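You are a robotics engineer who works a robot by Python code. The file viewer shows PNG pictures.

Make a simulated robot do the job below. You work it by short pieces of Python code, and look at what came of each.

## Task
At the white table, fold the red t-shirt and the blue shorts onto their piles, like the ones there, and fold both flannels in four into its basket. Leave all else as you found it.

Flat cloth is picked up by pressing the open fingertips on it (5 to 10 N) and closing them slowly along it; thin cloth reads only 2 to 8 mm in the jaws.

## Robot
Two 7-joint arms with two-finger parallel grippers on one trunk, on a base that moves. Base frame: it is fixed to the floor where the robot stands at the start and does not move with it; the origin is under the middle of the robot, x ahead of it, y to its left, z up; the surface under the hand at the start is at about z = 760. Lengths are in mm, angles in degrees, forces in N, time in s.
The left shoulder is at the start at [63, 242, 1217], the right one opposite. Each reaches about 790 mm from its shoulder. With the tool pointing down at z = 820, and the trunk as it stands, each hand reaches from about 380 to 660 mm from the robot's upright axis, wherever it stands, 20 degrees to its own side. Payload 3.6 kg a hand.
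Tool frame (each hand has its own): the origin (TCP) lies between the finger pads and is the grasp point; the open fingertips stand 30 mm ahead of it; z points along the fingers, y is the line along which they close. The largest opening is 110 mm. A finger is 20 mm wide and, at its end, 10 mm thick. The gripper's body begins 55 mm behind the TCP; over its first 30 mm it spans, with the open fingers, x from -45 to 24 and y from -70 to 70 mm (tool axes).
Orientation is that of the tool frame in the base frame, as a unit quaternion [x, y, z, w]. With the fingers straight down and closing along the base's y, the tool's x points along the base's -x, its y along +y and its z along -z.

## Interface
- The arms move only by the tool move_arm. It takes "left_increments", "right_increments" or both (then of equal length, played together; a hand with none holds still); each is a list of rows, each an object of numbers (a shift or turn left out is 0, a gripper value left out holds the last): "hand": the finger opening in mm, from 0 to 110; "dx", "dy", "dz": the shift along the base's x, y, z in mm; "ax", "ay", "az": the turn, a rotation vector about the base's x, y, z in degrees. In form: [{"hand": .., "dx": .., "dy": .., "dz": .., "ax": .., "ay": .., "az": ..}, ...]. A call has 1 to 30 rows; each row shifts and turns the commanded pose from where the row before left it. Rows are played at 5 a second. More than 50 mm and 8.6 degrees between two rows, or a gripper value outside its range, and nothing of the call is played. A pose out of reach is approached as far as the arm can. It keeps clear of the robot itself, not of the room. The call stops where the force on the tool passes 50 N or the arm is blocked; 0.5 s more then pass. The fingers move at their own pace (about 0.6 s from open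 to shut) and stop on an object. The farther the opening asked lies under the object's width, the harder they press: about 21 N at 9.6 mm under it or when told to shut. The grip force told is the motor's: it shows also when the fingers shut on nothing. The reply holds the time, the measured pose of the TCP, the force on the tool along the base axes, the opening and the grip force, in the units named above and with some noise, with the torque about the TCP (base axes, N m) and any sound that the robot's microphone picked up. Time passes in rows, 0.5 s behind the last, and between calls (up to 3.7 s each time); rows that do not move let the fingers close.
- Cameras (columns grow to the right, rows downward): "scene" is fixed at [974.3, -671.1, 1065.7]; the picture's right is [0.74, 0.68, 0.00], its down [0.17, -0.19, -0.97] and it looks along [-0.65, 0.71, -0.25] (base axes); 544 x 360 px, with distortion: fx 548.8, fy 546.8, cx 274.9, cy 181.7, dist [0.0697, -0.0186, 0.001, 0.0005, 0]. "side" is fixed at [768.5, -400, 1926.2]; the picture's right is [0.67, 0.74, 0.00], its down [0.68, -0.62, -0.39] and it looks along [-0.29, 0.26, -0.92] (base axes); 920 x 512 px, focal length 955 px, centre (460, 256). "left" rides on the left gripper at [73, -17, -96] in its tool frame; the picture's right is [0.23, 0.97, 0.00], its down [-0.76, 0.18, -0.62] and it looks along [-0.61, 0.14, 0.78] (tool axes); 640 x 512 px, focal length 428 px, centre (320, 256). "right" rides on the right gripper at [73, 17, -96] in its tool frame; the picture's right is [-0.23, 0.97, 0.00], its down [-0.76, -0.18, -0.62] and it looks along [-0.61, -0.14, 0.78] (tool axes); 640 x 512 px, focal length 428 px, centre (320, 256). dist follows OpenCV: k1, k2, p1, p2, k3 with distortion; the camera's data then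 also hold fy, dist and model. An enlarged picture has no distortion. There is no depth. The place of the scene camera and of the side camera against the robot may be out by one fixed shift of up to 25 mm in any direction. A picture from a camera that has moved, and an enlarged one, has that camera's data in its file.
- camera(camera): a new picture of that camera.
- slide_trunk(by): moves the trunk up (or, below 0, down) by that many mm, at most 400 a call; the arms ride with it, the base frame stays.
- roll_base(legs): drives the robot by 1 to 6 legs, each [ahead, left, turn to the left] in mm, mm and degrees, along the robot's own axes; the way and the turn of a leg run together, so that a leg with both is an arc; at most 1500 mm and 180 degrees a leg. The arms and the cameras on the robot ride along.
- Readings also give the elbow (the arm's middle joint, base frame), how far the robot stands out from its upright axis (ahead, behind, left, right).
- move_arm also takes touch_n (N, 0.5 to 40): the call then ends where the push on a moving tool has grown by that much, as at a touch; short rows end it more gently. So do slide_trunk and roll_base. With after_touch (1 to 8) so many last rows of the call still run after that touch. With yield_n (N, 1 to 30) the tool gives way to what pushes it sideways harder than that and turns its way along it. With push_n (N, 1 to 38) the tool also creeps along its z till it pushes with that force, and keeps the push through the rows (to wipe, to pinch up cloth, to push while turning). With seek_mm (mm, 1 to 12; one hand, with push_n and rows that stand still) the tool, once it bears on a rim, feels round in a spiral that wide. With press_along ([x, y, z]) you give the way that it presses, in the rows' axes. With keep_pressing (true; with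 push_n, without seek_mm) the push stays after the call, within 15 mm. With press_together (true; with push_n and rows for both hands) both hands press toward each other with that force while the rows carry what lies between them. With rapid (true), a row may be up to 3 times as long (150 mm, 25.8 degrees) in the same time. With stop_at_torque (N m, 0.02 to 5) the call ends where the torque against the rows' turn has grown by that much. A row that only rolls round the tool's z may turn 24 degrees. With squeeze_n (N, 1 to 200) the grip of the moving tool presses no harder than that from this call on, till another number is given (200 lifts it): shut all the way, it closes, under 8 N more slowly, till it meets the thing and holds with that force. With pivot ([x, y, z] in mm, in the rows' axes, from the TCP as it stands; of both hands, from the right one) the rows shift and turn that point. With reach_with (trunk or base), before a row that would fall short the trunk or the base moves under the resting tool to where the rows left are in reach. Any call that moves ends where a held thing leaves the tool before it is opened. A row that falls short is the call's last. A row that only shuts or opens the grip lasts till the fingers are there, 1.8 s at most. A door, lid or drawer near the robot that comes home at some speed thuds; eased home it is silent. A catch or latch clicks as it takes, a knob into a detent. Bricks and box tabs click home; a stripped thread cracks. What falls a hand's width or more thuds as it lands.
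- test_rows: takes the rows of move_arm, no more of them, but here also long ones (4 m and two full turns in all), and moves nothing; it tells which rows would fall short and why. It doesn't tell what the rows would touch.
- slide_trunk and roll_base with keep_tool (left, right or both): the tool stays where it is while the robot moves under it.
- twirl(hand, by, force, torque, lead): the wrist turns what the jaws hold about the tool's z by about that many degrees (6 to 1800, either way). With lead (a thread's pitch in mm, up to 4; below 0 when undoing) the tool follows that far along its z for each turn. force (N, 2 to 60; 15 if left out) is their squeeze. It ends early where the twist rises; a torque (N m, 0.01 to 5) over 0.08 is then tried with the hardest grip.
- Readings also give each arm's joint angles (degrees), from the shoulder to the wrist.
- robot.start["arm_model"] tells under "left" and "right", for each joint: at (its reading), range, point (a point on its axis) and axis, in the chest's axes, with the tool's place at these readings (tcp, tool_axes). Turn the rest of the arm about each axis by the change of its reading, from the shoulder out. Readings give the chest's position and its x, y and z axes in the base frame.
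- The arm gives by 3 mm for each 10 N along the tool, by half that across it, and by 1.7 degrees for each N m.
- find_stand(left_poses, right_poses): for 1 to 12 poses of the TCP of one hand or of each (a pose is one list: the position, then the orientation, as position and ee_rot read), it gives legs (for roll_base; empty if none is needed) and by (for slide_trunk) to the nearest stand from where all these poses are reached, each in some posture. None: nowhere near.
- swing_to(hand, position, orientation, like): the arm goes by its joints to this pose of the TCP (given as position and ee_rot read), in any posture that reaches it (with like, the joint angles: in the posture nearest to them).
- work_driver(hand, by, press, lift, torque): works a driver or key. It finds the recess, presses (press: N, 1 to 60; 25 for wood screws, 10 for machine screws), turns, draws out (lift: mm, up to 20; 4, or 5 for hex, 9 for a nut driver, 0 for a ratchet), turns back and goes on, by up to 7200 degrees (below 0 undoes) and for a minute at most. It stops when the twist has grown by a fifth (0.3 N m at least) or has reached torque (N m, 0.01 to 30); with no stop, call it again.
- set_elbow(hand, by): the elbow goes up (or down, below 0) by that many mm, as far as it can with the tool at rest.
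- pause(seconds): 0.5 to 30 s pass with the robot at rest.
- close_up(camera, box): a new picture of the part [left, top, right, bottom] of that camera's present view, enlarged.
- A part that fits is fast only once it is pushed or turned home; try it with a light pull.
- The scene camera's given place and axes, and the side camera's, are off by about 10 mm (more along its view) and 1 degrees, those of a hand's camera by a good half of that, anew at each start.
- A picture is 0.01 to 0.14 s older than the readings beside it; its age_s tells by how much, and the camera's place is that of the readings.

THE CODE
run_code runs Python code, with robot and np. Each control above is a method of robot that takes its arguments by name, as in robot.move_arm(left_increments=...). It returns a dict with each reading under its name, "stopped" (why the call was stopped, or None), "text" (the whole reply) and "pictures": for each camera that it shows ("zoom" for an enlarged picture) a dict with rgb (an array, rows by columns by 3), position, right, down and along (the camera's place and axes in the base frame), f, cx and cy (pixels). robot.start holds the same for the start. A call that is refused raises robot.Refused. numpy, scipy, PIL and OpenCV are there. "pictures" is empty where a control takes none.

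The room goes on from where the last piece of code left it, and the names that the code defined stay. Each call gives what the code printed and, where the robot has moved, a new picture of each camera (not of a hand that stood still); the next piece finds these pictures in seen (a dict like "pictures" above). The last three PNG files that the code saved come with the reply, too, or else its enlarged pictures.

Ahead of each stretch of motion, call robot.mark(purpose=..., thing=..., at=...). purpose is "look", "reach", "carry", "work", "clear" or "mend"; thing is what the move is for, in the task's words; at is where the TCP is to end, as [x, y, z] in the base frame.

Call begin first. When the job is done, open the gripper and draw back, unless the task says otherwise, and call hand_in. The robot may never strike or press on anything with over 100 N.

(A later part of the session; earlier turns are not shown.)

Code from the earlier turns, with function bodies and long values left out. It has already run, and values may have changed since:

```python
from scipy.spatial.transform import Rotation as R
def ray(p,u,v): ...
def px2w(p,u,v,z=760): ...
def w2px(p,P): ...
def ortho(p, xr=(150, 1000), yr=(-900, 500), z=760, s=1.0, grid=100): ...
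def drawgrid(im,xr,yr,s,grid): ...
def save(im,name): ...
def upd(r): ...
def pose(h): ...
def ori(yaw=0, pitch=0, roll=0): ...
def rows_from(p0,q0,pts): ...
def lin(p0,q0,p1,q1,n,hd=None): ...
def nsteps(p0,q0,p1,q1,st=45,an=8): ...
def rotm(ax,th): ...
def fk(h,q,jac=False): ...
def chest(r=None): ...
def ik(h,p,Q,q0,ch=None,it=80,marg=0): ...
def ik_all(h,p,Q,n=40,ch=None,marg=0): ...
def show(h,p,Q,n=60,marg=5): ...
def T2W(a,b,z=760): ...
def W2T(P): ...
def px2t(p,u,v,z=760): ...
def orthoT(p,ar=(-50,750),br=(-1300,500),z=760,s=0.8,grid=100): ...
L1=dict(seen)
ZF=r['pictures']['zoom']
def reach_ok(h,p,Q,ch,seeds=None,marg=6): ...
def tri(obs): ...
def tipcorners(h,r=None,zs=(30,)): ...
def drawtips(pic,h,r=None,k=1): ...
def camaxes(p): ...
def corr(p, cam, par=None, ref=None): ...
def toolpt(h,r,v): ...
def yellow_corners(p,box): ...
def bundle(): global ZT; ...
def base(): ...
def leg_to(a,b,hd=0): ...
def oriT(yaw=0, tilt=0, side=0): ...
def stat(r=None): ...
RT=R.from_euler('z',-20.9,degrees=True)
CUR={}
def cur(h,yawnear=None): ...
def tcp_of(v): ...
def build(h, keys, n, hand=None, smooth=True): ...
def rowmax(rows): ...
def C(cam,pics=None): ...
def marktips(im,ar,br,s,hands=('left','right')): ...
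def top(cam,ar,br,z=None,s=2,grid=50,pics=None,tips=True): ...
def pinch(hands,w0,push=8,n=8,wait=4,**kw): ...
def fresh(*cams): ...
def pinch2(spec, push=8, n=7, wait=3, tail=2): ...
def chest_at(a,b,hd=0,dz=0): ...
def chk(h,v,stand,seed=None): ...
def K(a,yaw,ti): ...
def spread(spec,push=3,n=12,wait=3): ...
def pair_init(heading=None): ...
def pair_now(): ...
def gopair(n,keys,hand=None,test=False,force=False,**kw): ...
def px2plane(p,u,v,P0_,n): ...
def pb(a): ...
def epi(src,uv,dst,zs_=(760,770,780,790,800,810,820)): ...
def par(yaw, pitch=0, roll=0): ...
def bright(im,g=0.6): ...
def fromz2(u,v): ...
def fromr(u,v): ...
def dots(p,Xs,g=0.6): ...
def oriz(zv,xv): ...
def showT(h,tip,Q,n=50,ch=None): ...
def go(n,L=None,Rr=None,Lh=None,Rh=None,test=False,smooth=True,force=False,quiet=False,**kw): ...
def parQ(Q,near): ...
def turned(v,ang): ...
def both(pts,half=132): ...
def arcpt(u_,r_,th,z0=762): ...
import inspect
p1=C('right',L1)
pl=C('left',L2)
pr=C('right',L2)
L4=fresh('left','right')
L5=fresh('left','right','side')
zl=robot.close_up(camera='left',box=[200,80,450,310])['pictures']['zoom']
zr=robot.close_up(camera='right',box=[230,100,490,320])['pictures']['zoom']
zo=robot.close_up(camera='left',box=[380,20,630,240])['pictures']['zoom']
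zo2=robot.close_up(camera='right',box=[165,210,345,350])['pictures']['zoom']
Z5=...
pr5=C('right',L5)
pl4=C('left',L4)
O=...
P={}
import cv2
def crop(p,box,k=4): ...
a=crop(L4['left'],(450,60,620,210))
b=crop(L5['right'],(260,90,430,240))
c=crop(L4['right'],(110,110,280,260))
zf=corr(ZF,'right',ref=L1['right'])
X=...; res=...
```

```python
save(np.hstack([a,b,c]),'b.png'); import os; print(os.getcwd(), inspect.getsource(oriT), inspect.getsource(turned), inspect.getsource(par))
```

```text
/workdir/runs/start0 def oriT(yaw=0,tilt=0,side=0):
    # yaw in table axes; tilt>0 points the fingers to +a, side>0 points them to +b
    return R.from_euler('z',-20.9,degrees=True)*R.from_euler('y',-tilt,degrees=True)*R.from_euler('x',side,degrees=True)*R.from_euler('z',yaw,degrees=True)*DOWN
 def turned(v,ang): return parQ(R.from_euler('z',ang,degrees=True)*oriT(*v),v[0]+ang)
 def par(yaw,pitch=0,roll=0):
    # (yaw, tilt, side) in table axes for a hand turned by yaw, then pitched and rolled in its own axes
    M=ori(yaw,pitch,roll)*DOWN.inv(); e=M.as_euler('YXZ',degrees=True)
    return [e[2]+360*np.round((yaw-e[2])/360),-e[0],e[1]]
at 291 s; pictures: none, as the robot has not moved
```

View /workdir/runs/start0/b.png

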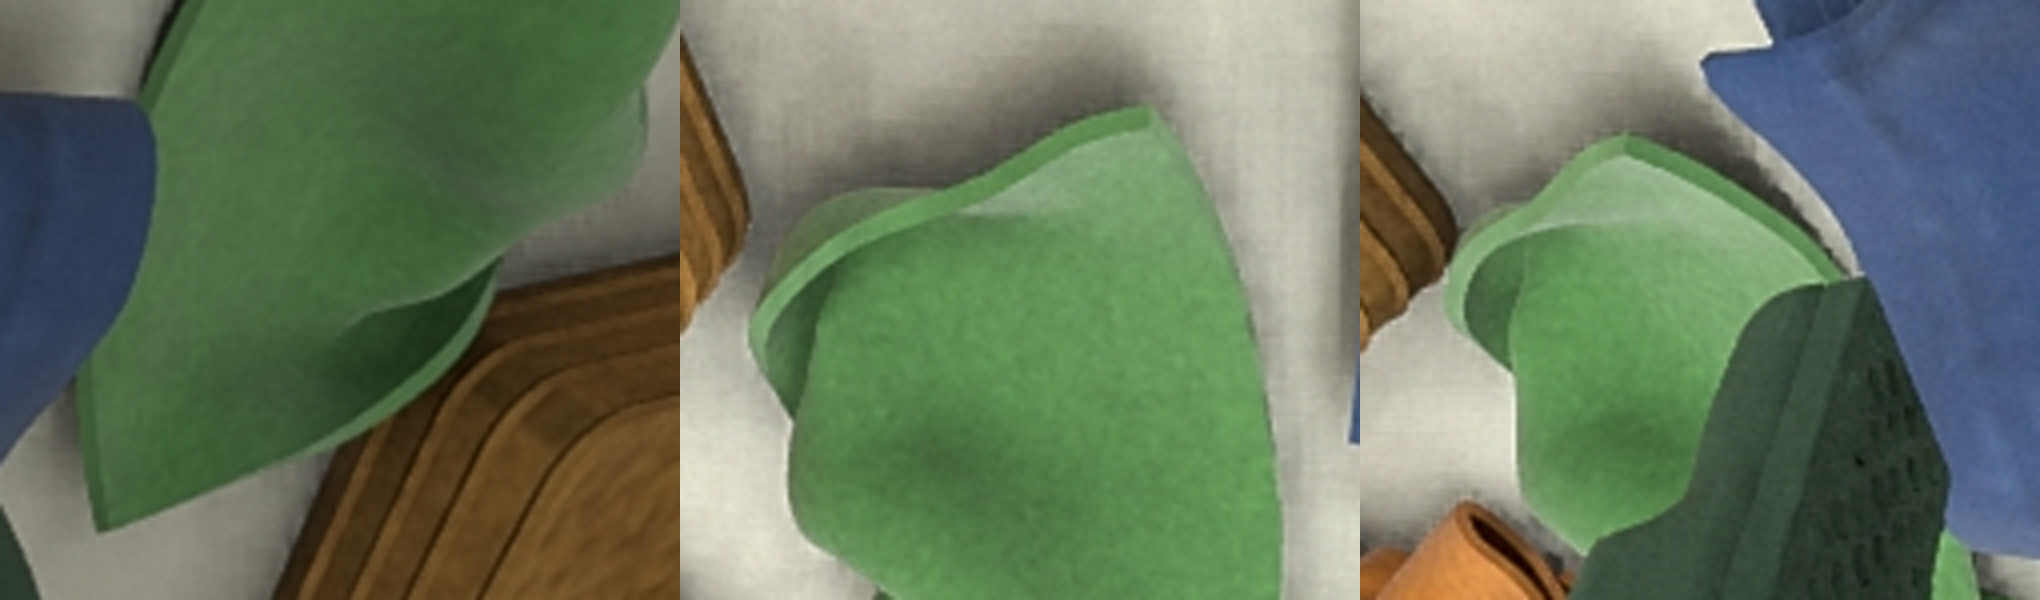

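```python
ori_=[14,16,30]
Q=oriT(*ori_); zdir=RT.inv().apply(Q.apply([0,0,1])); ydir=RT.inv().apply(Q.apply([0,1,0])); print(zdir.round(2),ydir.round(2))
G=np.array([306,-641,778.]); pre=G-zdir*55; print(pre)
go(14,Rr=[(11,list(pre)+ori_),(14,list(G)+ori_)],test=True)
robot.mark(purpose='reach',thing='green flannel',at=T2W(*(G-zdir*30)).tolist())
r=go(11,Rr=[(11,list(pre)+ori_)],Rh=[(1,90),(8,44)])
```

```text
[ 0.2  0.5 -0.8] [-0.4  0.8  0.4]
[ 292.9 -668.5  823.8]
test 21 {'right_increments': (np.float64(12.9), np.float64(8.2))} every row is in reach
t 293.4 stopped None base [-285.5 -477.3  -13. ] chest z 1219.7
  left tip [ 280.3 -404.2  950.5] w 90.4 gf 0.0 F [0.5, 0.5, 0.0] q [42, 12, -22, 107, 86, -162, 14]
  right tip [ 292.8 -669.6  823.5] w 44.0 gf 0.1 F [-0.1, 0.0, 0.9] q [56, 11, -43, 54, 88, -83, 13]
  > right joints allow a turn about the tool's z of: [160.0, -180.0]
at 293 s; pictures: scene, right, side
```

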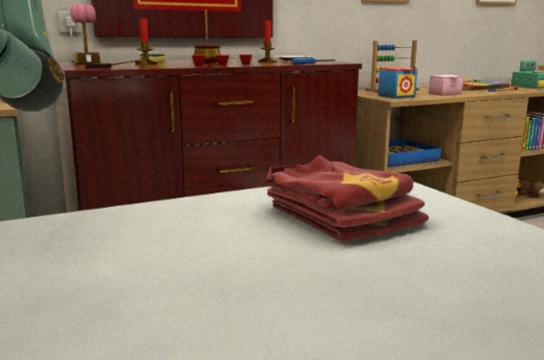

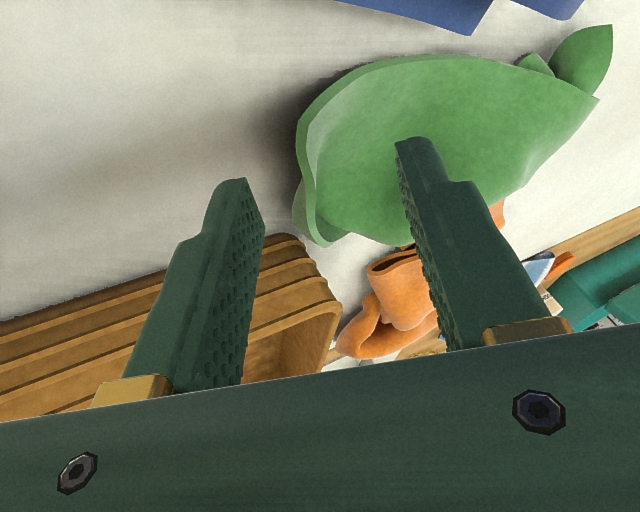

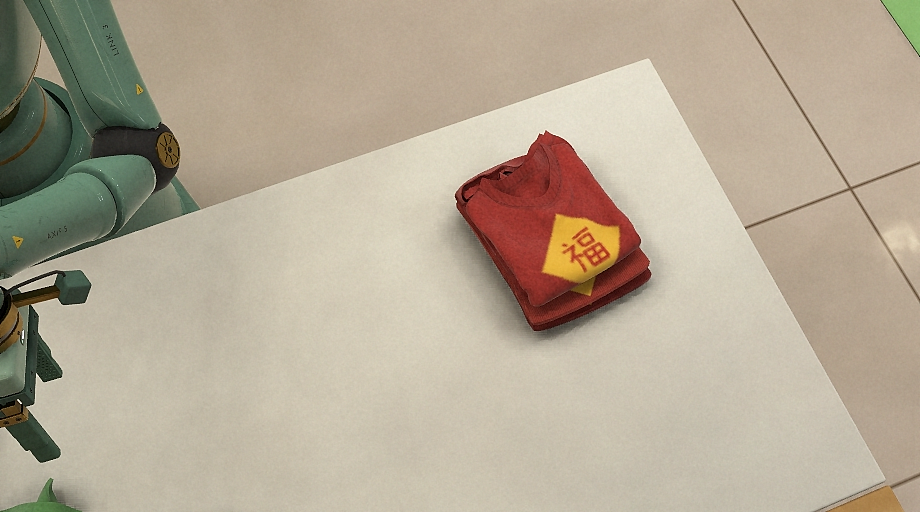

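```python
L6=fresh('right'); pr6=C('right',L6)
z=robot.close_up(camera='right',box=[220,40,440,260])['pictures']['zoom']; save(z['rgb'],'a.png')
def intool(h,X):
    p,Q=pose(h); return Q.inv().apply(X-p)-[0,0,30]
X,res=tri([(Z5['gr'],(362,44)),(pl4,(475,191)),(pr6,(302,119))]); print(W2T(X).round(1),res.round(1),intool('right',X).round(1))
X,res=tri([(Z5['gl'],(283,32)),(pr6,(598,99))]); print('G1',W2T(X).round(1),res.round(1))
def epi(pa,uv,pb,zs):
    return [(z,np.round(w2px(pb,px2w(pa,*uv,z))).tolist()) for z in zs]
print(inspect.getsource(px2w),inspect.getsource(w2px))
for uv in ((320,48),(280,72),(240,96)):
    print(uv,[(zz,W2T(px2w(Z5['gr'],*uv,zz)).round().tolist(),np.round(w2px(pr6,px2w(Z5['gr'],*uv,zz))).tolist(),np.round(w2px(pl4,px2w(Z5['gr'],*uv,zz))).tolist()) for zz in (780,790,800)])
```

```text
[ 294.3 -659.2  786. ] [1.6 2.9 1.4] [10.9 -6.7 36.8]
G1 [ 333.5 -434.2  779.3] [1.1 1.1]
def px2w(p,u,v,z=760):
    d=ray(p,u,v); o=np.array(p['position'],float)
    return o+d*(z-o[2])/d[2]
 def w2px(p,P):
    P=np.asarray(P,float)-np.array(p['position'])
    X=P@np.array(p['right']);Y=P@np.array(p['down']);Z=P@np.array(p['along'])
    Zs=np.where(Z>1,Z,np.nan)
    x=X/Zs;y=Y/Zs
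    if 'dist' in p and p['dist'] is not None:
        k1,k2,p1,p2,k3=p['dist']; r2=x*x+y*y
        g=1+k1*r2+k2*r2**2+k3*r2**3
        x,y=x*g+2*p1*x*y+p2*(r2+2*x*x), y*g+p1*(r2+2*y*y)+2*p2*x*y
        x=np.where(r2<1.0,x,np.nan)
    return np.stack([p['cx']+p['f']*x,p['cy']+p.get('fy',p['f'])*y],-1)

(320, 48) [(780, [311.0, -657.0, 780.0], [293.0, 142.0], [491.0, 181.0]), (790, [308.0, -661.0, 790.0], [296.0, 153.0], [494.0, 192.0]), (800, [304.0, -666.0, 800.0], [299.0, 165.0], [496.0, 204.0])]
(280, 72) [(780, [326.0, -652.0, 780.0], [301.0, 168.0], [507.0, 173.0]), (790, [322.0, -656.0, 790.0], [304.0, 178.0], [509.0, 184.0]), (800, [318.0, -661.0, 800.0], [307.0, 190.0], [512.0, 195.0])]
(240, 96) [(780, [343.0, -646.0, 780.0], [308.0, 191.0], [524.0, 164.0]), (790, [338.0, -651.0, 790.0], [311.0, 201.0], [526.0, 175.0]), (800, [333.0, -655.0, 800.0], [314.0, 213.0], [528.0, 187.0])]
at 293 s; pictures: a.png
```

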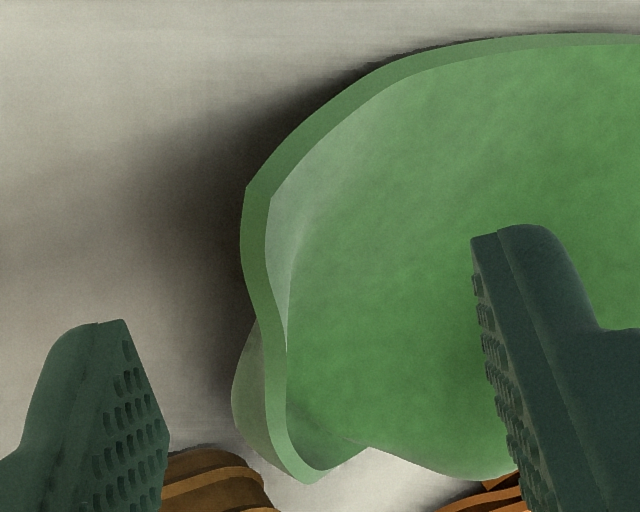

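```python
G=np.array([308,-641,776.5])
r=go(8,Rr=[(4,list(G)+ori_),(8,list(G+[0,0,1.5])+ori_)],Rh=[(1,44),(3,38),(4,38),(5,24),(6,12),(7,0),(8,0)])
```

```text
t 300.9 stopped None base [-285.5 -477.3  -13. ] chest z 1219.7
  left tip [ 280.4 -404.1  950.4] w 90.4 gf 0.1 F [0.3, 0.1, 0.3] q [42, 12, -22, 107, 86, -162, 14]
  right tip [ 308.6 -641.   778.2] w 4.0 gf 5.0 F [-0.7, -0.1, 0.6] q [60, 0, -42, 32, 85, -73, -2]
  > right joints allow a turn about the tool's z of: [170.0, -170.0]
at 301 s; pictures: scene, right, side
```

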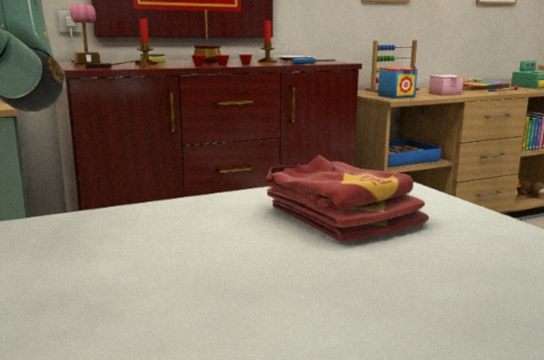

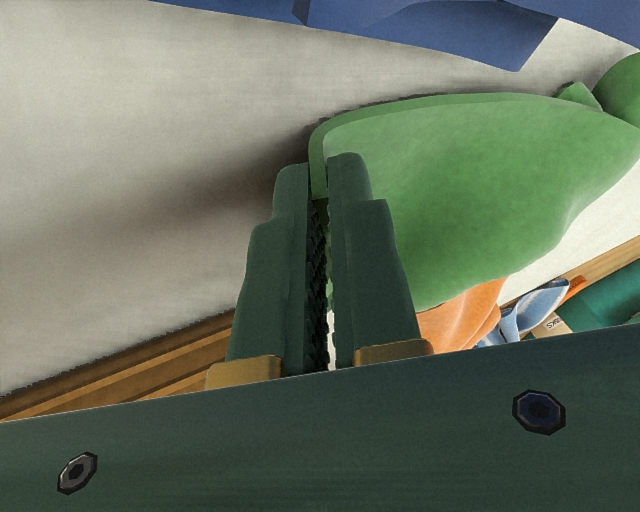

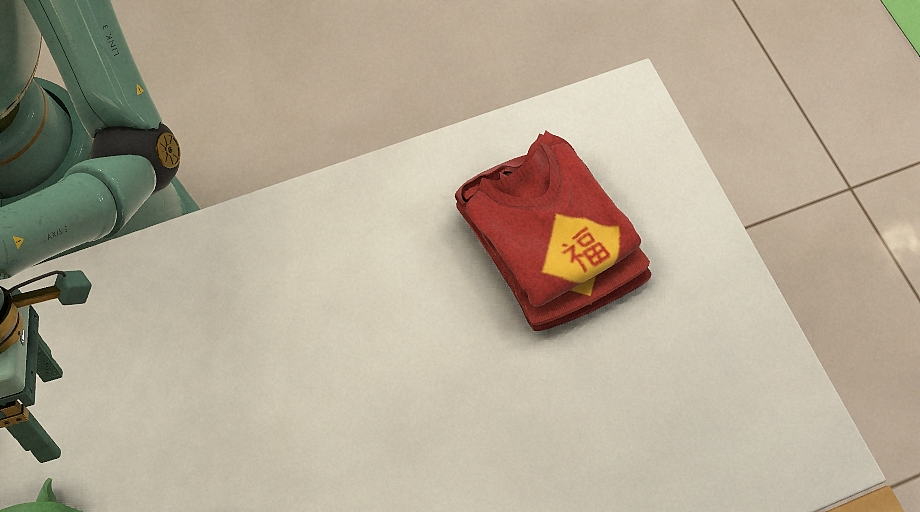

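```python
kr=[(4,[316,-612,850,22,18,22]),(9,[322,-585,990,48,24,8]),(15,[300,-575,1125,77,28,-6])]
robot.mark(purpose='carry',thing='green flannel',at=T2W(286,-572,1150).tolist())
r=go(15,Rr=kr)
```

```text
t 304.8 stopped None base [-285.5 -477.3  -13. ] chest z 1219.7
  left tip [ 280.3 -405.   949.7] w 90.4 gf 0.1 F [0.4, 0.0, 0.3] q [42, 12, -22, 107, 85, -161, 14]
  right tip [ 299.4 -575.  1124.9] w 3.6 gf 4.5 F [-0.1, 0.2, 0.3] q [90, -3, -60, 73, 94, -132, 20]
  > right joints allow a turn about the tool's z of: [150.0, -190.0]
at 305 s; pictures: scene, right, side
```

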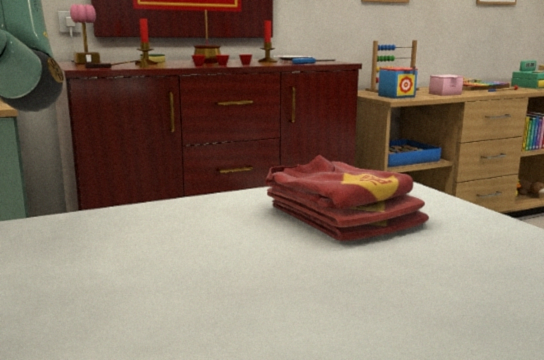

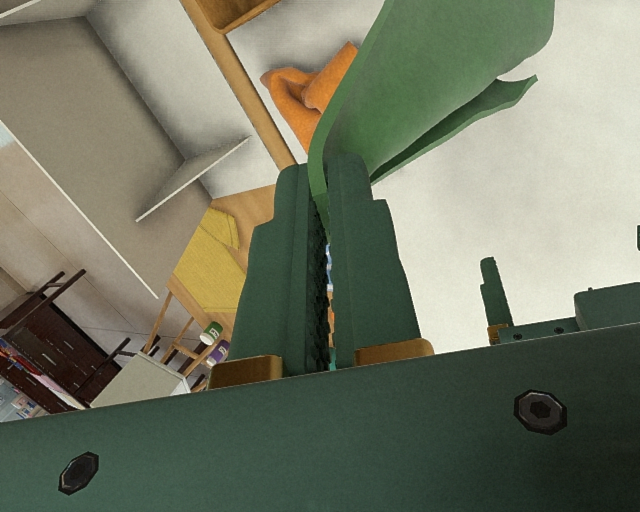

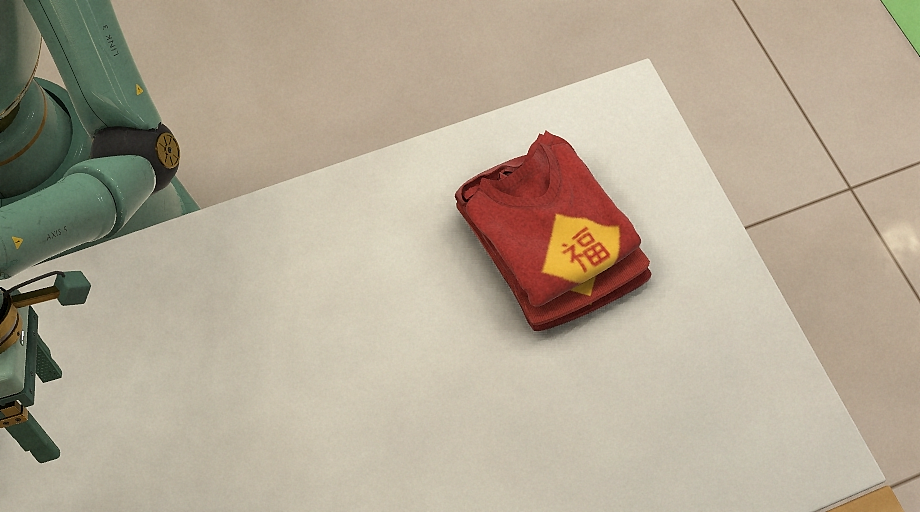

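```python
L7=fresh('left','right'); save(L7['left']['rgb'],'a.png')
```

```text
at 309 s; pictures: a.png
```

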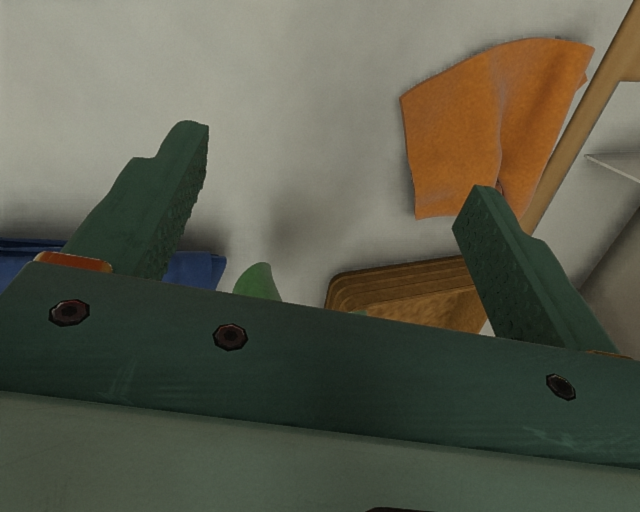

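```python
robot.mark(purpose='carry',thing='green flannel',at=T2W(372,-141,1150).tolist())
r=upd(robot.roll_base(legs=[leg_to(-207,-180,0)])); stat()
CUR['left']=cur('left',-82); CUR['right']=cur('right',90); print(CUR)
```

```text
t 311.6 stopped None base [-210.8 -188.1   -0.2] chest z 1219.4
  left tip [328.9  12.6 949.8] w 90.4 gf 0.1 F [0.2, 0.3, -0.1] q [42, 12, -22, 107, 85, -161, 14]
  right tip [ 385.  -149.4 1124.4] w 3.6 gf 5.1 F [-0.5, 0.4, 0.3] q [90, -3, -60, 73, 94, -132, 20]
{'left': array([328.9,  12.6, 949.8, -83. ,  19.8,   4.5]), 'right': array([ 385. , -149.4, 1124.4,   88.7,   28.4,    0.1])}
at 312 s; pictures: scene, right, left, side
```

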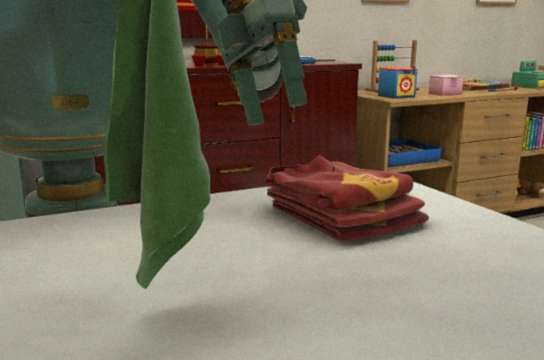

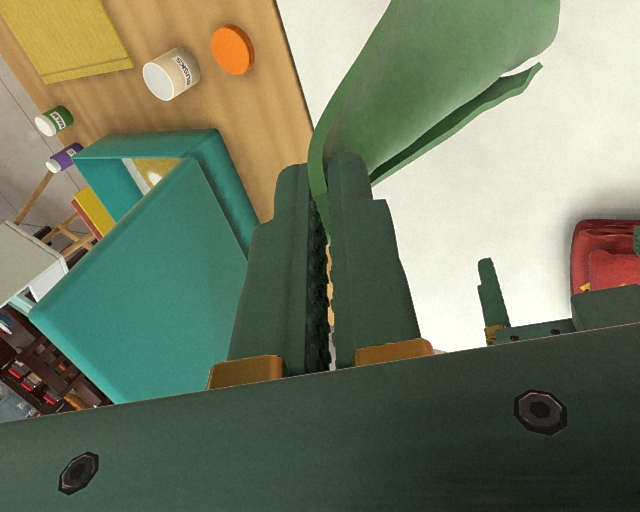

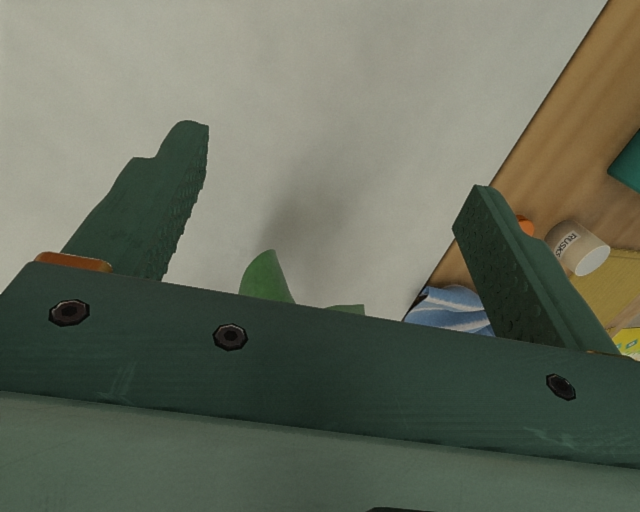

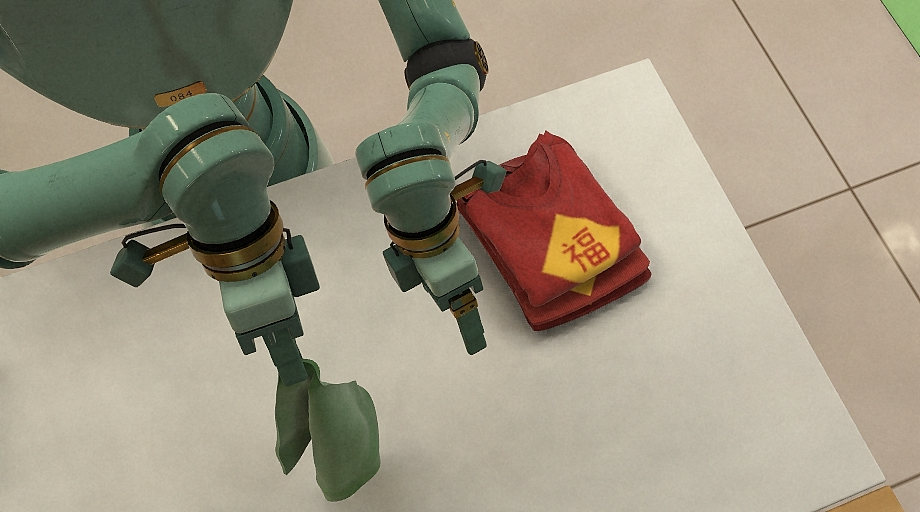

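```python
L8=fresh('left','right')
z=robot.close_up(camera='scene',box=[0,20,330,300])['pictures']['zoom']; save(z['rgb'],'a.png')
z2=robot.close_up(camera='side',box=[200,340,480,510])['pictures']['zoom']; save(z2['rgb'],'b.png')
z3=robot.close_up(camera='right',box=[300,0,600,220])['pictures']['zoom']; save(z3['rgb'],'c.png')
ZG=(corr(z,'scene'),corr(z2,'side'),corr(z3,'right',ref=L8['right']))
```

```text
at 316 s; pictures: a.png, b.png, c.png
```

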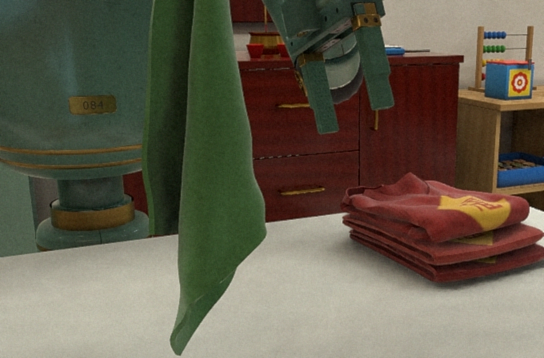

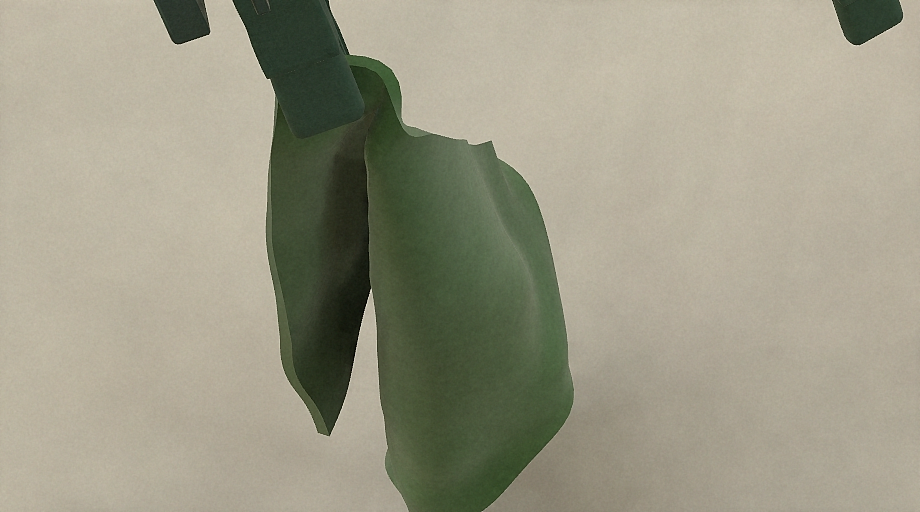

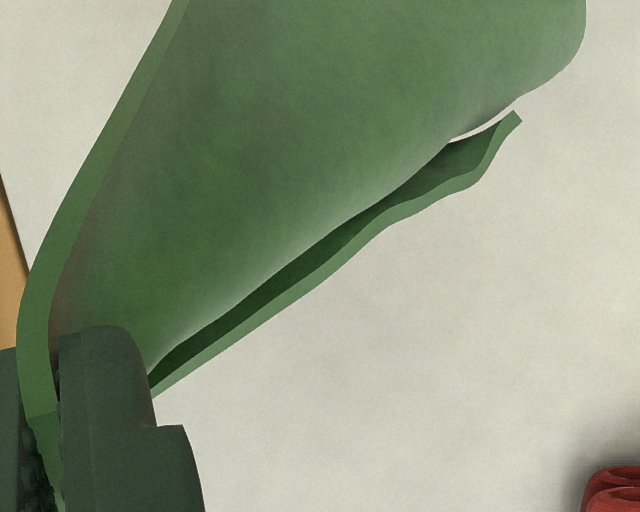

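```python
pl8=C('left',L8)
for nm,o in dict(G4=[(ZG[2],(518,115)),(ZG[1],(492,141))],G1=[(ZG[1],(325,435)),(ZG[0],(150,237))],bot=[(ZG[0],(178,355)),(pl8,(272,250))]).items():
    X,res=tri(o); P[nm]=W2T(X); print(nm,W2T(X).round(1),res.round(1),'dist from tips',np.linalg.norm(W2T(X)-cur('right')[:3]).round(),[np.round(w2px(q,X)).tolist() for q in ZG+(pl8,)])
def match(pa,uv,pb,poly,zs=np.arange(780,1130,1.)):
    # where the ray of uv in pa crosses the polyline poly in pb
    Xs=np.array([px2w(pa,*uv,z) for z in zs]); U=w2px(pb,Xs); poly=np.array(poly,float)
    pts=np.concatenate([np.linspace(poly[i],poly[i+1],60) for i in range(len(poly)-1)])
    D=np.linalg.norm(U[:,None]-pts[None],axis=2).min(1); i=np.nanargmin(D); return W2T(Xs[i]).round(),D[i].round(1)
edge_side=[(350,58),(385,72),(398,100),(405,128),(430,134),(468,141),(480,143),(492,141)]
for uv in ((160,388),(240,334),(320,277),(385,222),(440,195),(478,178),(500,142)): print(uv,match(ZG[2],uv,ZG[1],edge_side))
for uv in ((266,232),(263,195),(250,160),(236,265),(210,305)):
    print('scene',uv,match(ZG[0],uv,ZG[1],[(500,160),(530,185),(550,250),(565,330),(573,400),(560,430),(520,480),(485,511)]))
```

```text
G4 [ 348.9 -110.5  912.8] [0.7 0.7] dist from tips 218.0 [[236.0, 176.0], [491.0, 143.0], [520.0, 117.0], [265.0, 340.0]]
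G1 [ 419.1 -198.6  888.7] [0.9 0.9] dist from tips 243.0 [[151.0, 237.0], [322.0, 435.0], [275.0, -201.0], [310.0, 388.0]]
bot [ 402.5 -168.   770.7] [15.1 15.1] dist from tips 355.0 [[195.0, 362.0], [434.0, 419.0], [421.0, -160.0], [264.0, 264.0]]
(160, 388) (array([ 390., -124., 1082.]), np.float64(0.3))
(240, 334) (array([ 385., -119., 1052.]), np.float64(0.4))
(320, 277) (array([ 378., -115., 1018.]), np.float64(0.2))
(385, 222) (array([ 370., -114.,  989.]), np.float64(0.0))
(440, 195) (array([ 352., -133., 1020.]), np.float64(0.1))
(478, 178) (array([ 345., -135., 1018.]), np.float64(0.2))
(500, 142) (array([ 344., -134.,  996.]), np.float64(0.2))
scene (266, 232) (array([ 426., -111.,  883.]), np.float64(0.5))
scene (263, 195) (array([ 406., -106.,  908.]), np.float64(0.5))
scene (250, 160) (array([ 369., -104.,  930.]), np.float64(1.2))
scene (236, 265) (array([ 457., -146.,  871.]), np.float64(1.0))
scene (210, 305) (array([ 453., -165.,  841.]), np.float64(24.7))
at 316 s; pictures: none, as the robot has not moved
```

```python
for uv in ((585,15),(572,62),(515,102),(450,143)):
    print(uv,[W2T(px2w(ZG[2],*uv,zz)).round().tolist() for zz in (870,900,930)])
def axesT(o):
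    Q=RT.inv()*oriT(*o); return Q.apply([1,0,0]),Q.apply([0,1,0]),Q.apply([0,0,1])
def oriAZ(az,tilt,yaw=0,near=None):
    return parQ(R.from_euler('z',az,degrees=True)*oriT(yaw,tilt,0),az+yaw if near is None else near)
for az,tl in ((0,74),(-15,70),(-25,65)):
    o=oriAZ(az,tl); x,y,f=axesT(o); G=np.array([349,-110.5,913])-12*x+18*f
    print(az,tl,np.round(o),f.round(2),G.round()); showT('left',G,oriT(*o),n=30); print(' pre'); showT('left',G-70*f,oriT(*o),n=30)
```

```text
(585, 15) [[337.0, -124.0, 870.0], [335.0, -132.0, 900.0], [334.0, -139.0, 930.0]]
(572, 62) [[339.0, -111.0, 870.0], [338.0, -120.0, 900.0], [336.0, -129.0, 930.0]]
(515, 102) [[355.0, -101.0, 870.0], [352.0, -111.0, 900.0], [348.0, -120.0, 930.0]]
(450, 143) [[375.0, -90.0, 870.0], [370.0, -101.0, 900.0], [365.0, -111.0, 930.0]]
0 74 [ 0. 74.  0.] [ 1.   0.  -0.3] [ 370. -110.  920.]
    [ 15.   2. -34. 103. -25. -58.  62.] [-72.  51. 912.]
    [ 48.  25. -77. 103.  -2. -88. 111.] [ 56. 160. 998.]
    [  17.    4.  -36.  103.  123.   61. -147.] [-64.  63. 914.]
    [  63.   26.  -96.  103.  131.   97. -110.] [ 101.  164. 1052.]
 pre
    [  39.   26.  -74.  118.   -3. -100.  109.] [ 21. 169. 975.]
    [   7.    5.  -39.  118.  118.   67. -153.] [-117.   67.  905.]
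    [  59.   28.  -96.  118.  119.  113. -122.] [  86.  176. 1039.]
-15 70 [ -5.  69. -14.] [ 0.9 -0.2 -0.3] [ 369. -116.  918.]
    [ 60.  34. -88. 108.   2. -70. 107.] [  78.  206. 1051.]
    [  18.   11.  -33.  108.  152.   54. -165.] [-58. 100. 919.]
    [  47.   32.  -72.  108.  144.   66. -123.] [  44.  198. 1009.]
    [  70.   33. -101.  108.  144.   74. -102.] [ 102.  203. 1087.]
 pre
    [ 56.  41. -87. 124.   4. -82. 109.] [  52.  237. 1050.]
    [  1.  -2. -20. 124. 157.  57. 168.] [-147.   38.  905.]
    [  10.   16.  -33.  124.  148.   62. -166.] [-102.  128.  915.]
    [  39.   38.  -69.  124.  139.   76. -131.] [   8.  226. 1000.]
    [  67.   40. -100.  124.  137.   85. -111.] [  78.  235. 1084.]
-25 65 [-11.  63. -23.] [ 0.8 -0.4 -0.4] [ 368. -120.  916.]
    [ 68.  38. -95. 108.   8. -56. 100.] [  89.  225. 1089.]
    [  60.   38.  -85.  108.  160.   55. -118.] [  72.  225. 1063.]
 pre
    [ 70.  47. -97. 124.  10. -65. 104.] [  65.  265. 1108.]
    [  45.   45.  -69.  124.  160.   63. -133.] [  16.  257. 1036.]
    [  72.   47. -100.  124.  154.   65. -109.] [  70.  264. 1116.]
at 316 s; pictures: none, as the robot has not moved
```

```python
oL=oriAZ(-20,68); x,y,f=axesT(oL); G=np.array([349,-110.5,913])-10*x+18*f; pre=G-80*f; print(np.round(oL),G.round(),pre.round())
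kl=[(8,[292,-35,945,-45,45,-8]),(15,list(pre)+list(oL))]
go(18,L=kl+[(18,list(G)+list(oL))],test=True)
robot.mark(purpose='reach',thing='green flannel',at=T2W(*(G-30*f)).tolist())
r=go(15,L=kl,Lh=[(1,90),(10,34)])
```

```text
[ -8.  67. -18.] [ 368. -117.  916.] [299. -92. 945.]
test 18 {'left_increments': (np.float64(34.8), np.float64(7.6))} every row is in reach
t 322.8 stopped None base [-210.8 -188.1   -0.2] chest z 1219.4
  left tip [298.4 -91.7 945.2] w 34.4 gf 0.1 F [0.3, 0.0, 0.5] q [5, 11, -24, 127, 16, -62, 28]
  right tip [ 384.8 -148.9 1124.6] w 3.6 gf 4.2 F [-0.5, 0.4, -0.2] q [90, -3, -60, 73, 94, -132, 20]
  > left joints allow a turn about the tool's z of: [330.0, -40.0]
at 323 s; pictures: scene, left, side
```

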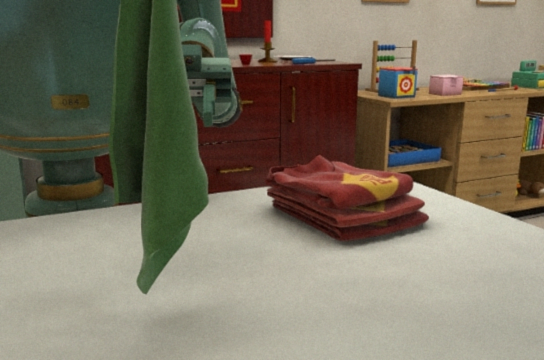

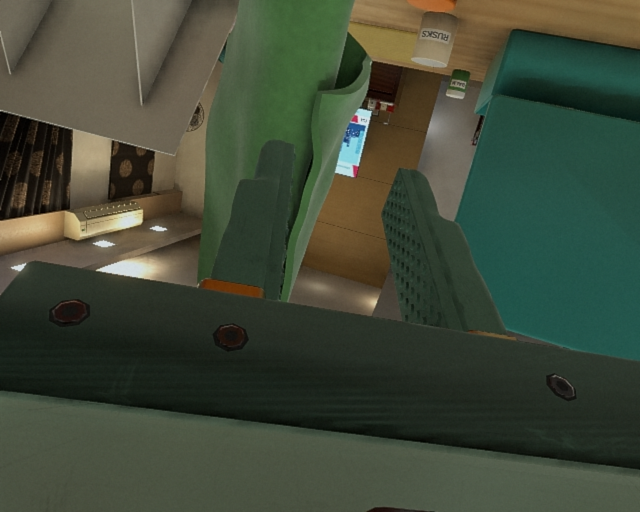

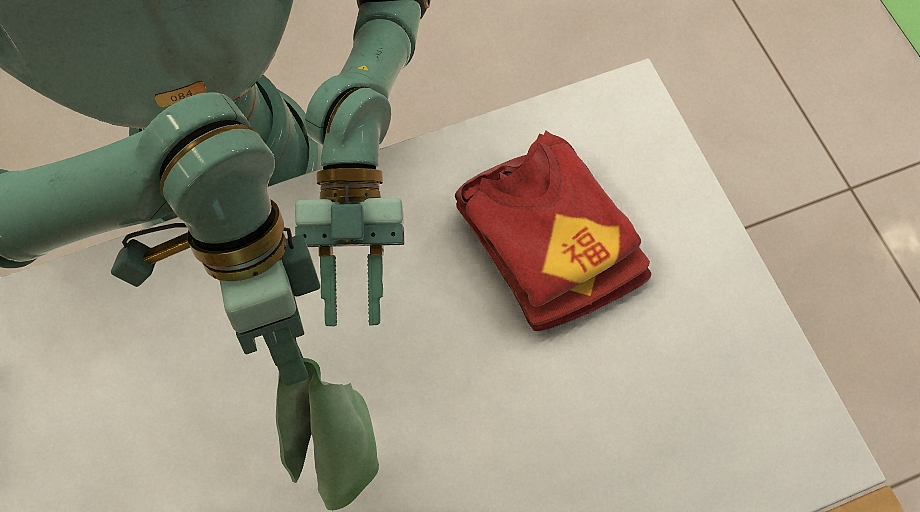

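```python
L9=fresh('left','right')
z=robot.close_up(camera='left',box=[220,0,440,200])['pictures']['zoom']; save(z['rgb'],'a.png')
z2=robot.close_up(camera='side',box=[200,340,480,510])['pictures']['zoom']; save(z2['rgb'],'b.png')
z3=robot.close_up(camera='right',box=[400,0,600,160])['pictures']['zoom']; save(z3['rgb'],'c.png')
ZG=(corr(z,'left',ref=L9['left']),corr(z2,'side'),corr(z3,'right',ref=L9['right']))
```

```text
at 323 s; pictures: a.png, b.png, c.png
```

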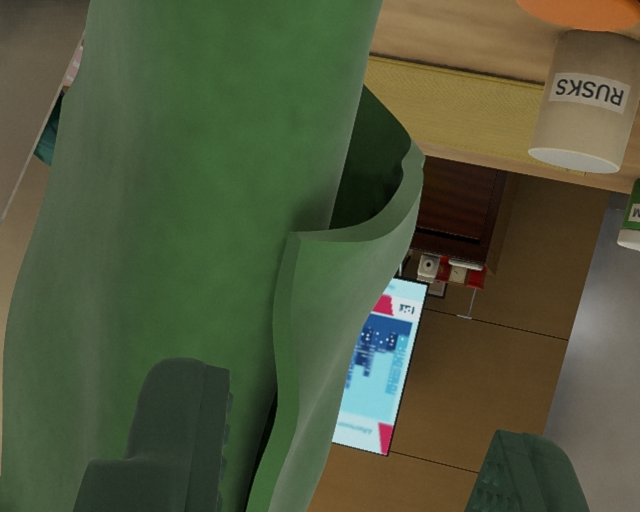

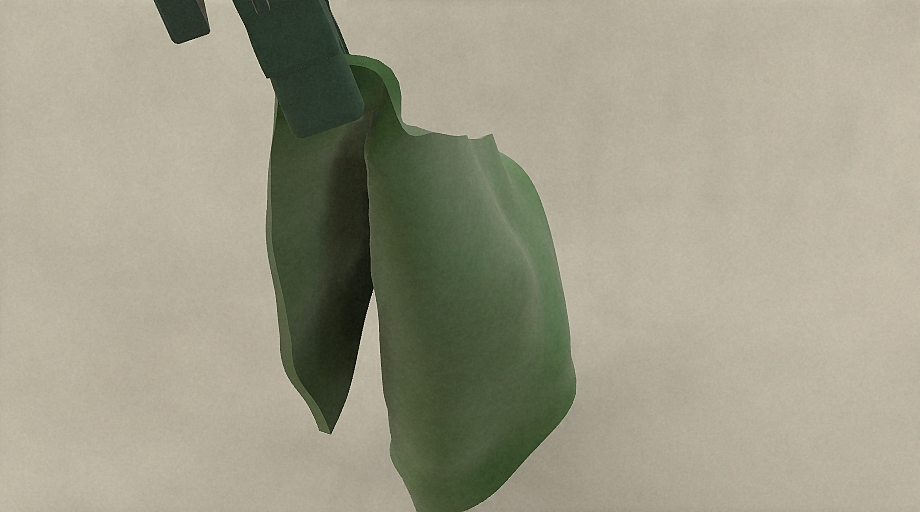

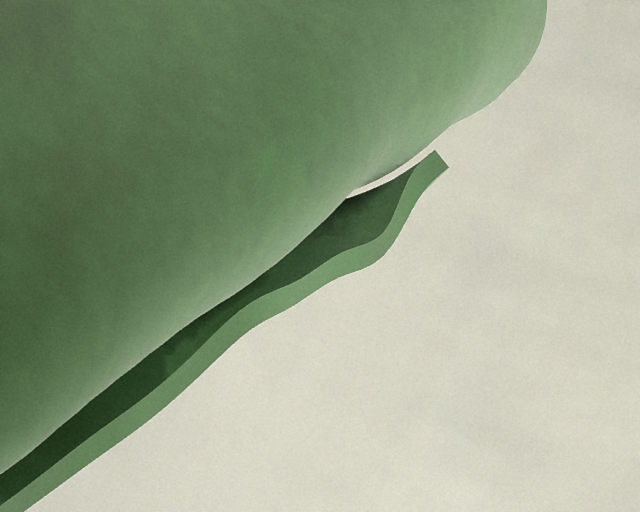

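```python
X,res=tri([(ZG[0],(294,236)),(ZG[1],(492,135)),(ZG[2],(441,159))]); print(W2T(X).round(1),res.round(1),intool('left',X).round(1))
G4=W2T(X)
def match(pa,uv,pb,poly,ds=np.arange(60,450,.5),ref=None,rad=90):
    d=ray(pa,*uv); d=d/np.linalg.norm(d); Xs=np.array(pa['position'])+ds[:,None]*d
    if ref is not None: Xs=Xs[np.linalg.norm(Xs-T2W(*ref),axis=1)<rad]
    U=w2px(pb,Xs); poly=np.array(poly,float)
    pts=np.concatenate([np.linspace(poly[i],poly[i+1],60) for i in range(len(poly)-1)])
    D=np.linalg.norm(U[:,None]-pts[None],axis=2).min(1); i=np.nanargmin(D); return W2T(Xs[i]).round(),D[i].round(1)
longR=[(441,159),(410,200),(380,248),(335,268),(245,320),(165,395),(0,505)]
for uv in ((286,280),(283,330),(287,380),(287,420),(275,470),(262,505)): print('long',uv,match(ZG[0],uv,ZG[2],longR,ref=G4))
botS=[(492,135),(498,152),(520,165),(537,190),(555,260),(570,340),(576,390)]
for uv in ((330,236),(370,230),(400,205),(412,165)): print('bot',uv,match(ZG[0],uv,ZG[1],botS,ref=G4),match(ZG[0],uv,ZG[2],[(435,153),(400,178),(346,197)],ref=G4))
bulR=[(545,0),(542,45),(505,92),(450,128),(400,166),(346,197),(270,265),(180,330),(0,470)]
print([W2T(np.array(q['position'])).round() for q in ZG])
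```

```text
[ 348.8 -114.2  914.4] [4.6 5.2 3.1] [ 7.8 -3.8 62.6]
long (286, 280) (array([ 351., -119.,  921.]), np.float64(14.8))
long (283, 330) (array([ 351., -118.,  929.]), np.float64(0.7))
long (287, 380) (array([ 354., -116.,  938.]), np.float64(0.7))
long (287, 420) (array([ 355., -115.,  945.]), np.float64(0.5))
long (275, 470) (array([ 356., -115.,  955.]), np.float64(0.5))
long (262, 505) (array([ 355., -116.,  962.]), np.float64(0.4))
bot (330, 236) (array([ 346., -112.,  913.]), np.float64(7.3)) (array([ 355., -114.,  912.]), np.float64(0.8))
bot (370, 230) (array([ 355., -107.,  910.]), np.float64(0.4)) (array([ 363., -109.,  909.]), np.float64(0.5))
bot (400, 205) (array([ 358., -104.,  904.]), np.float64(0.3)) (array([ 369., -106.,  903.]), np.float64(0.5))
bot (412, 165) (array([ 358., -103.,  898.]), np.float64(0.3)) (array([ 366., -105.,  896.]), np.float64(0.2))
[array([153., -62., 930.]), array([ 643.,  -99., 1897.]), array([ 317., -213., 1218.])]
at 323 s; pictures: none, as the robot has not moved
```

```python
robot.mark(purpose='work',thing='green flannel',at=T2W(346,-163,1150).tolist())
r=go(9,Rr=[(9,[360,-163,1124,42,26,0])])
robot.pause(seconds=1.5)
L9=fresh('left','right')
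z=robot.close_up(camera='left',box=[200,0,480,224])['pictures']['zoom']; save(z['rgb'],'a.png')
z2=robot.close_up(camera='side',box=[160,330,480,510])['pictures']['zoom']; save(z2['rgb'],'b.png')
ZG=(corr(z,'left',ref=L9['left']),corr(z2,'side'),C('right',L9))
```

```text
t 325.3 stopped None base [-210.9 -188.1   -0.2] chest z 1219.4
  left tip [298.8 -91.5 945.6] w 34.4 gf 0.0 F [0.1, -0.3, 0.3] q [5, 11, -24, 127, 16, -62, 28]
  right tip [ 360.  -163.4 1123.6] w 3.6 gf 4.7 F [-0.3, 0.2, 0.1] q [94, 2, -65, 80, 105, -133, 73]
  > right joints allow a turn about the tool's z of: [100.0, -250.0]
at 327 s; pictures: scene, right, side, a.png, b.png
```

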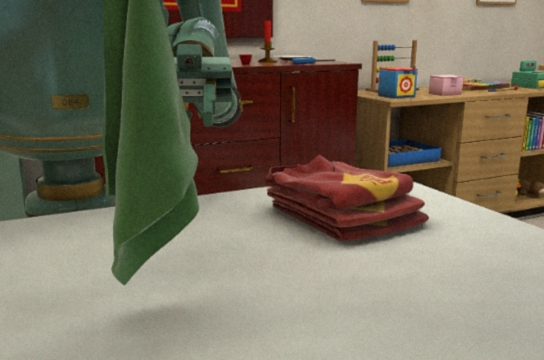

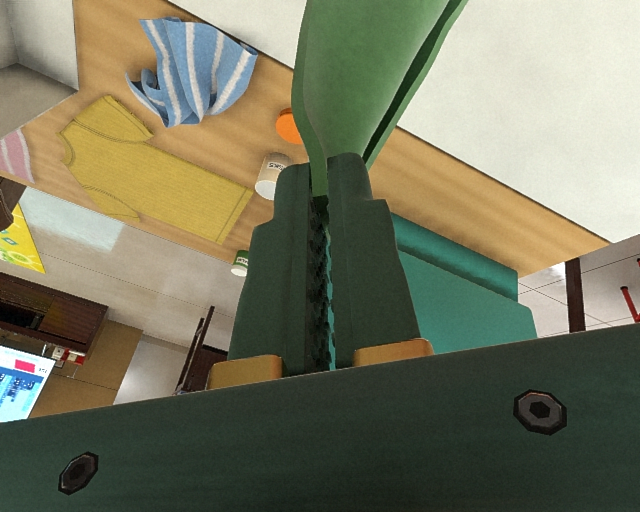

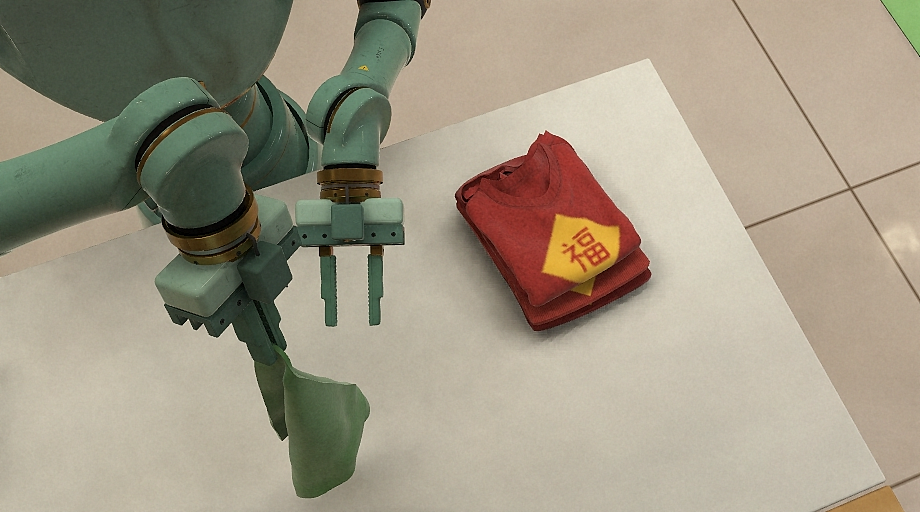

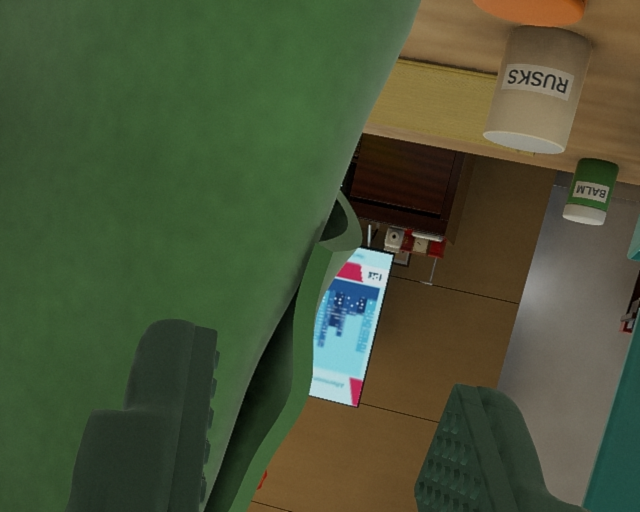

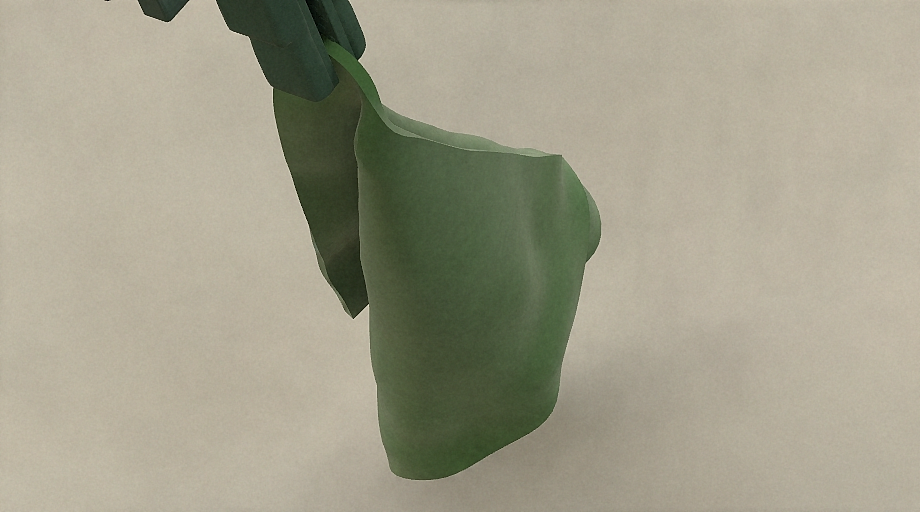

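```python
X,res=tri([(ZG[0],(322,245)),(ZG[1],(562,155))]); print(W2T(X).round(1),res.round(1),intool('left',X).round(1)); G4=W2T(X)
longS=[(562,155),(520,153),(470,146),(420,138),(395,130),(378,105)]
E=[]
for uv,ub in (((308,285),(297,292)),((303,330),(275,330)),((302,380),(250,380)),((283,420),(234,420)),((250,470),(218,470)),((232,505),(206,505))):
    Pm,dd=match(ZG[0],uv,ZG[1],longS,ref=G4,rad=120); Xw=T2W(*Pm); dist=np.linalg.norm(Xw-ZG[0]['position']); rb=ray(ZG[0],*ub); Xb=ZG[0]['position']+rb/np.linalg.norm(rb)*dist
    print(uv,Pm,dd,intool('left',Xw).round(1),'bulge',intool('left',Xb).round(1))
print(ZG[0]['f'])
zz=robot.close_up(camera='scene',box=[60,60,300,260])['pictures']['zoom']; zs=corr(zz,'scene'); print(w2px(zs,X)); save(zz['rgb'],'a.png')
```

```text
[ 349.3 -105.9  918.5] [2. 2.] [ 5.3  3.8 58.7]
(308, 285) [ 350. -109.  926.] 0.4 [-2.2  1.1 57.5] bulge [-4.4 -0.8 56.9]
(303, 330) [ 352. -109.  935.] 0.5 [-11.3   1.8  55.8] bulge [-12.6  -3.3  55.8]
(302, 380) [ 356. -108.  945.] 0.7 [-21.8   4.2  55.2] bulge [-24.3  -5.9  55.1]
(283, 420) [ 357. -110.  954.] 0.5 [-30.8   2.7  53.3] bulge [-33.1  -7.4  53.1]
(250, 470) [ 359. -115.  967.] 0.1 [-44.2  -1.3  51.8] bulge [-45.3  -8.4  51.7]
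(232, 505) [ 360. -118.  975.] 0.5 [-52.3  -3.8  50.6] bulge [-53.8  -9.3  50.1]
977.4
[284.7 164.7]
at 328 s; pictures: a.png
```

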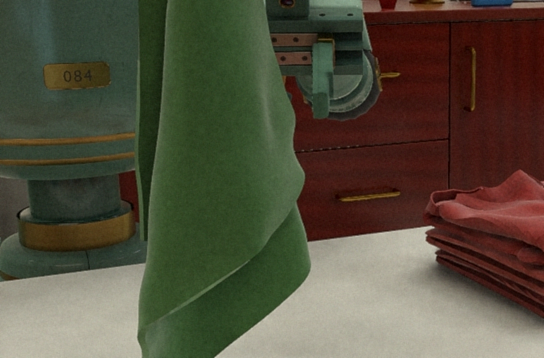

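```python
def fromtool(h,v):
    p,Q=pose(h); return W2T(p+Q.apply(np.array(v,float)+[0,0,30]))
Fpt=fromtool('left',[-21,-3,47]); oL2=oriAZ(-30,70); x,y,f=axesT(oL2); tip=Fpt+17*y; print(Fpt.round(1),tip.round(1),np.round(oL2))
robot.mark(purpose='reach',thing='green flannel',at=T2W(*(tip-12*f)).tolist())
r=go(7,L=[(4,list(tip-18*f+2*y)+list(oL2)),(7,list(tip)+list(oL2))])
L9=fresh('left')
z=robot.close_up(camera='left',box=[200,20,460,228])['pictures']['zoom']; save(z['rgb'],'a.png')
z2=robot.close_up(camera='side',box=[240,310,480,445])['pictures']['zoom']; save(z2['rgb'],'b.png')
ZG=(corr(z,'left',ref=L9['left']),corr(z2,'side'))
```

```text
[ 346.1 -112.   947.3] [354.6 -97.3 947.3] [-11.  67. -28.]
t 329.9 stopped None base [-210.9 -188.1   -0.2] chest z 1219.4
  left tip [354.7 -97.5 947.3] w 34.4 gf 0.1 F [0.4, -0.4, 0.0] q [18, 20, -26, 114, 32, -51, 19]
  right tip [ 360.5 -163.2 1124. ] w 3.6 gf 4.2 F [-0.1, 0.3, 0.0] q [94, 2, -65, 80, 105, -133, 73]
  > left joints allow a turn about the tool's z of: [320.0, -80.0]
at 330 s; pictures: scene, left, side, a.png, b.png
```

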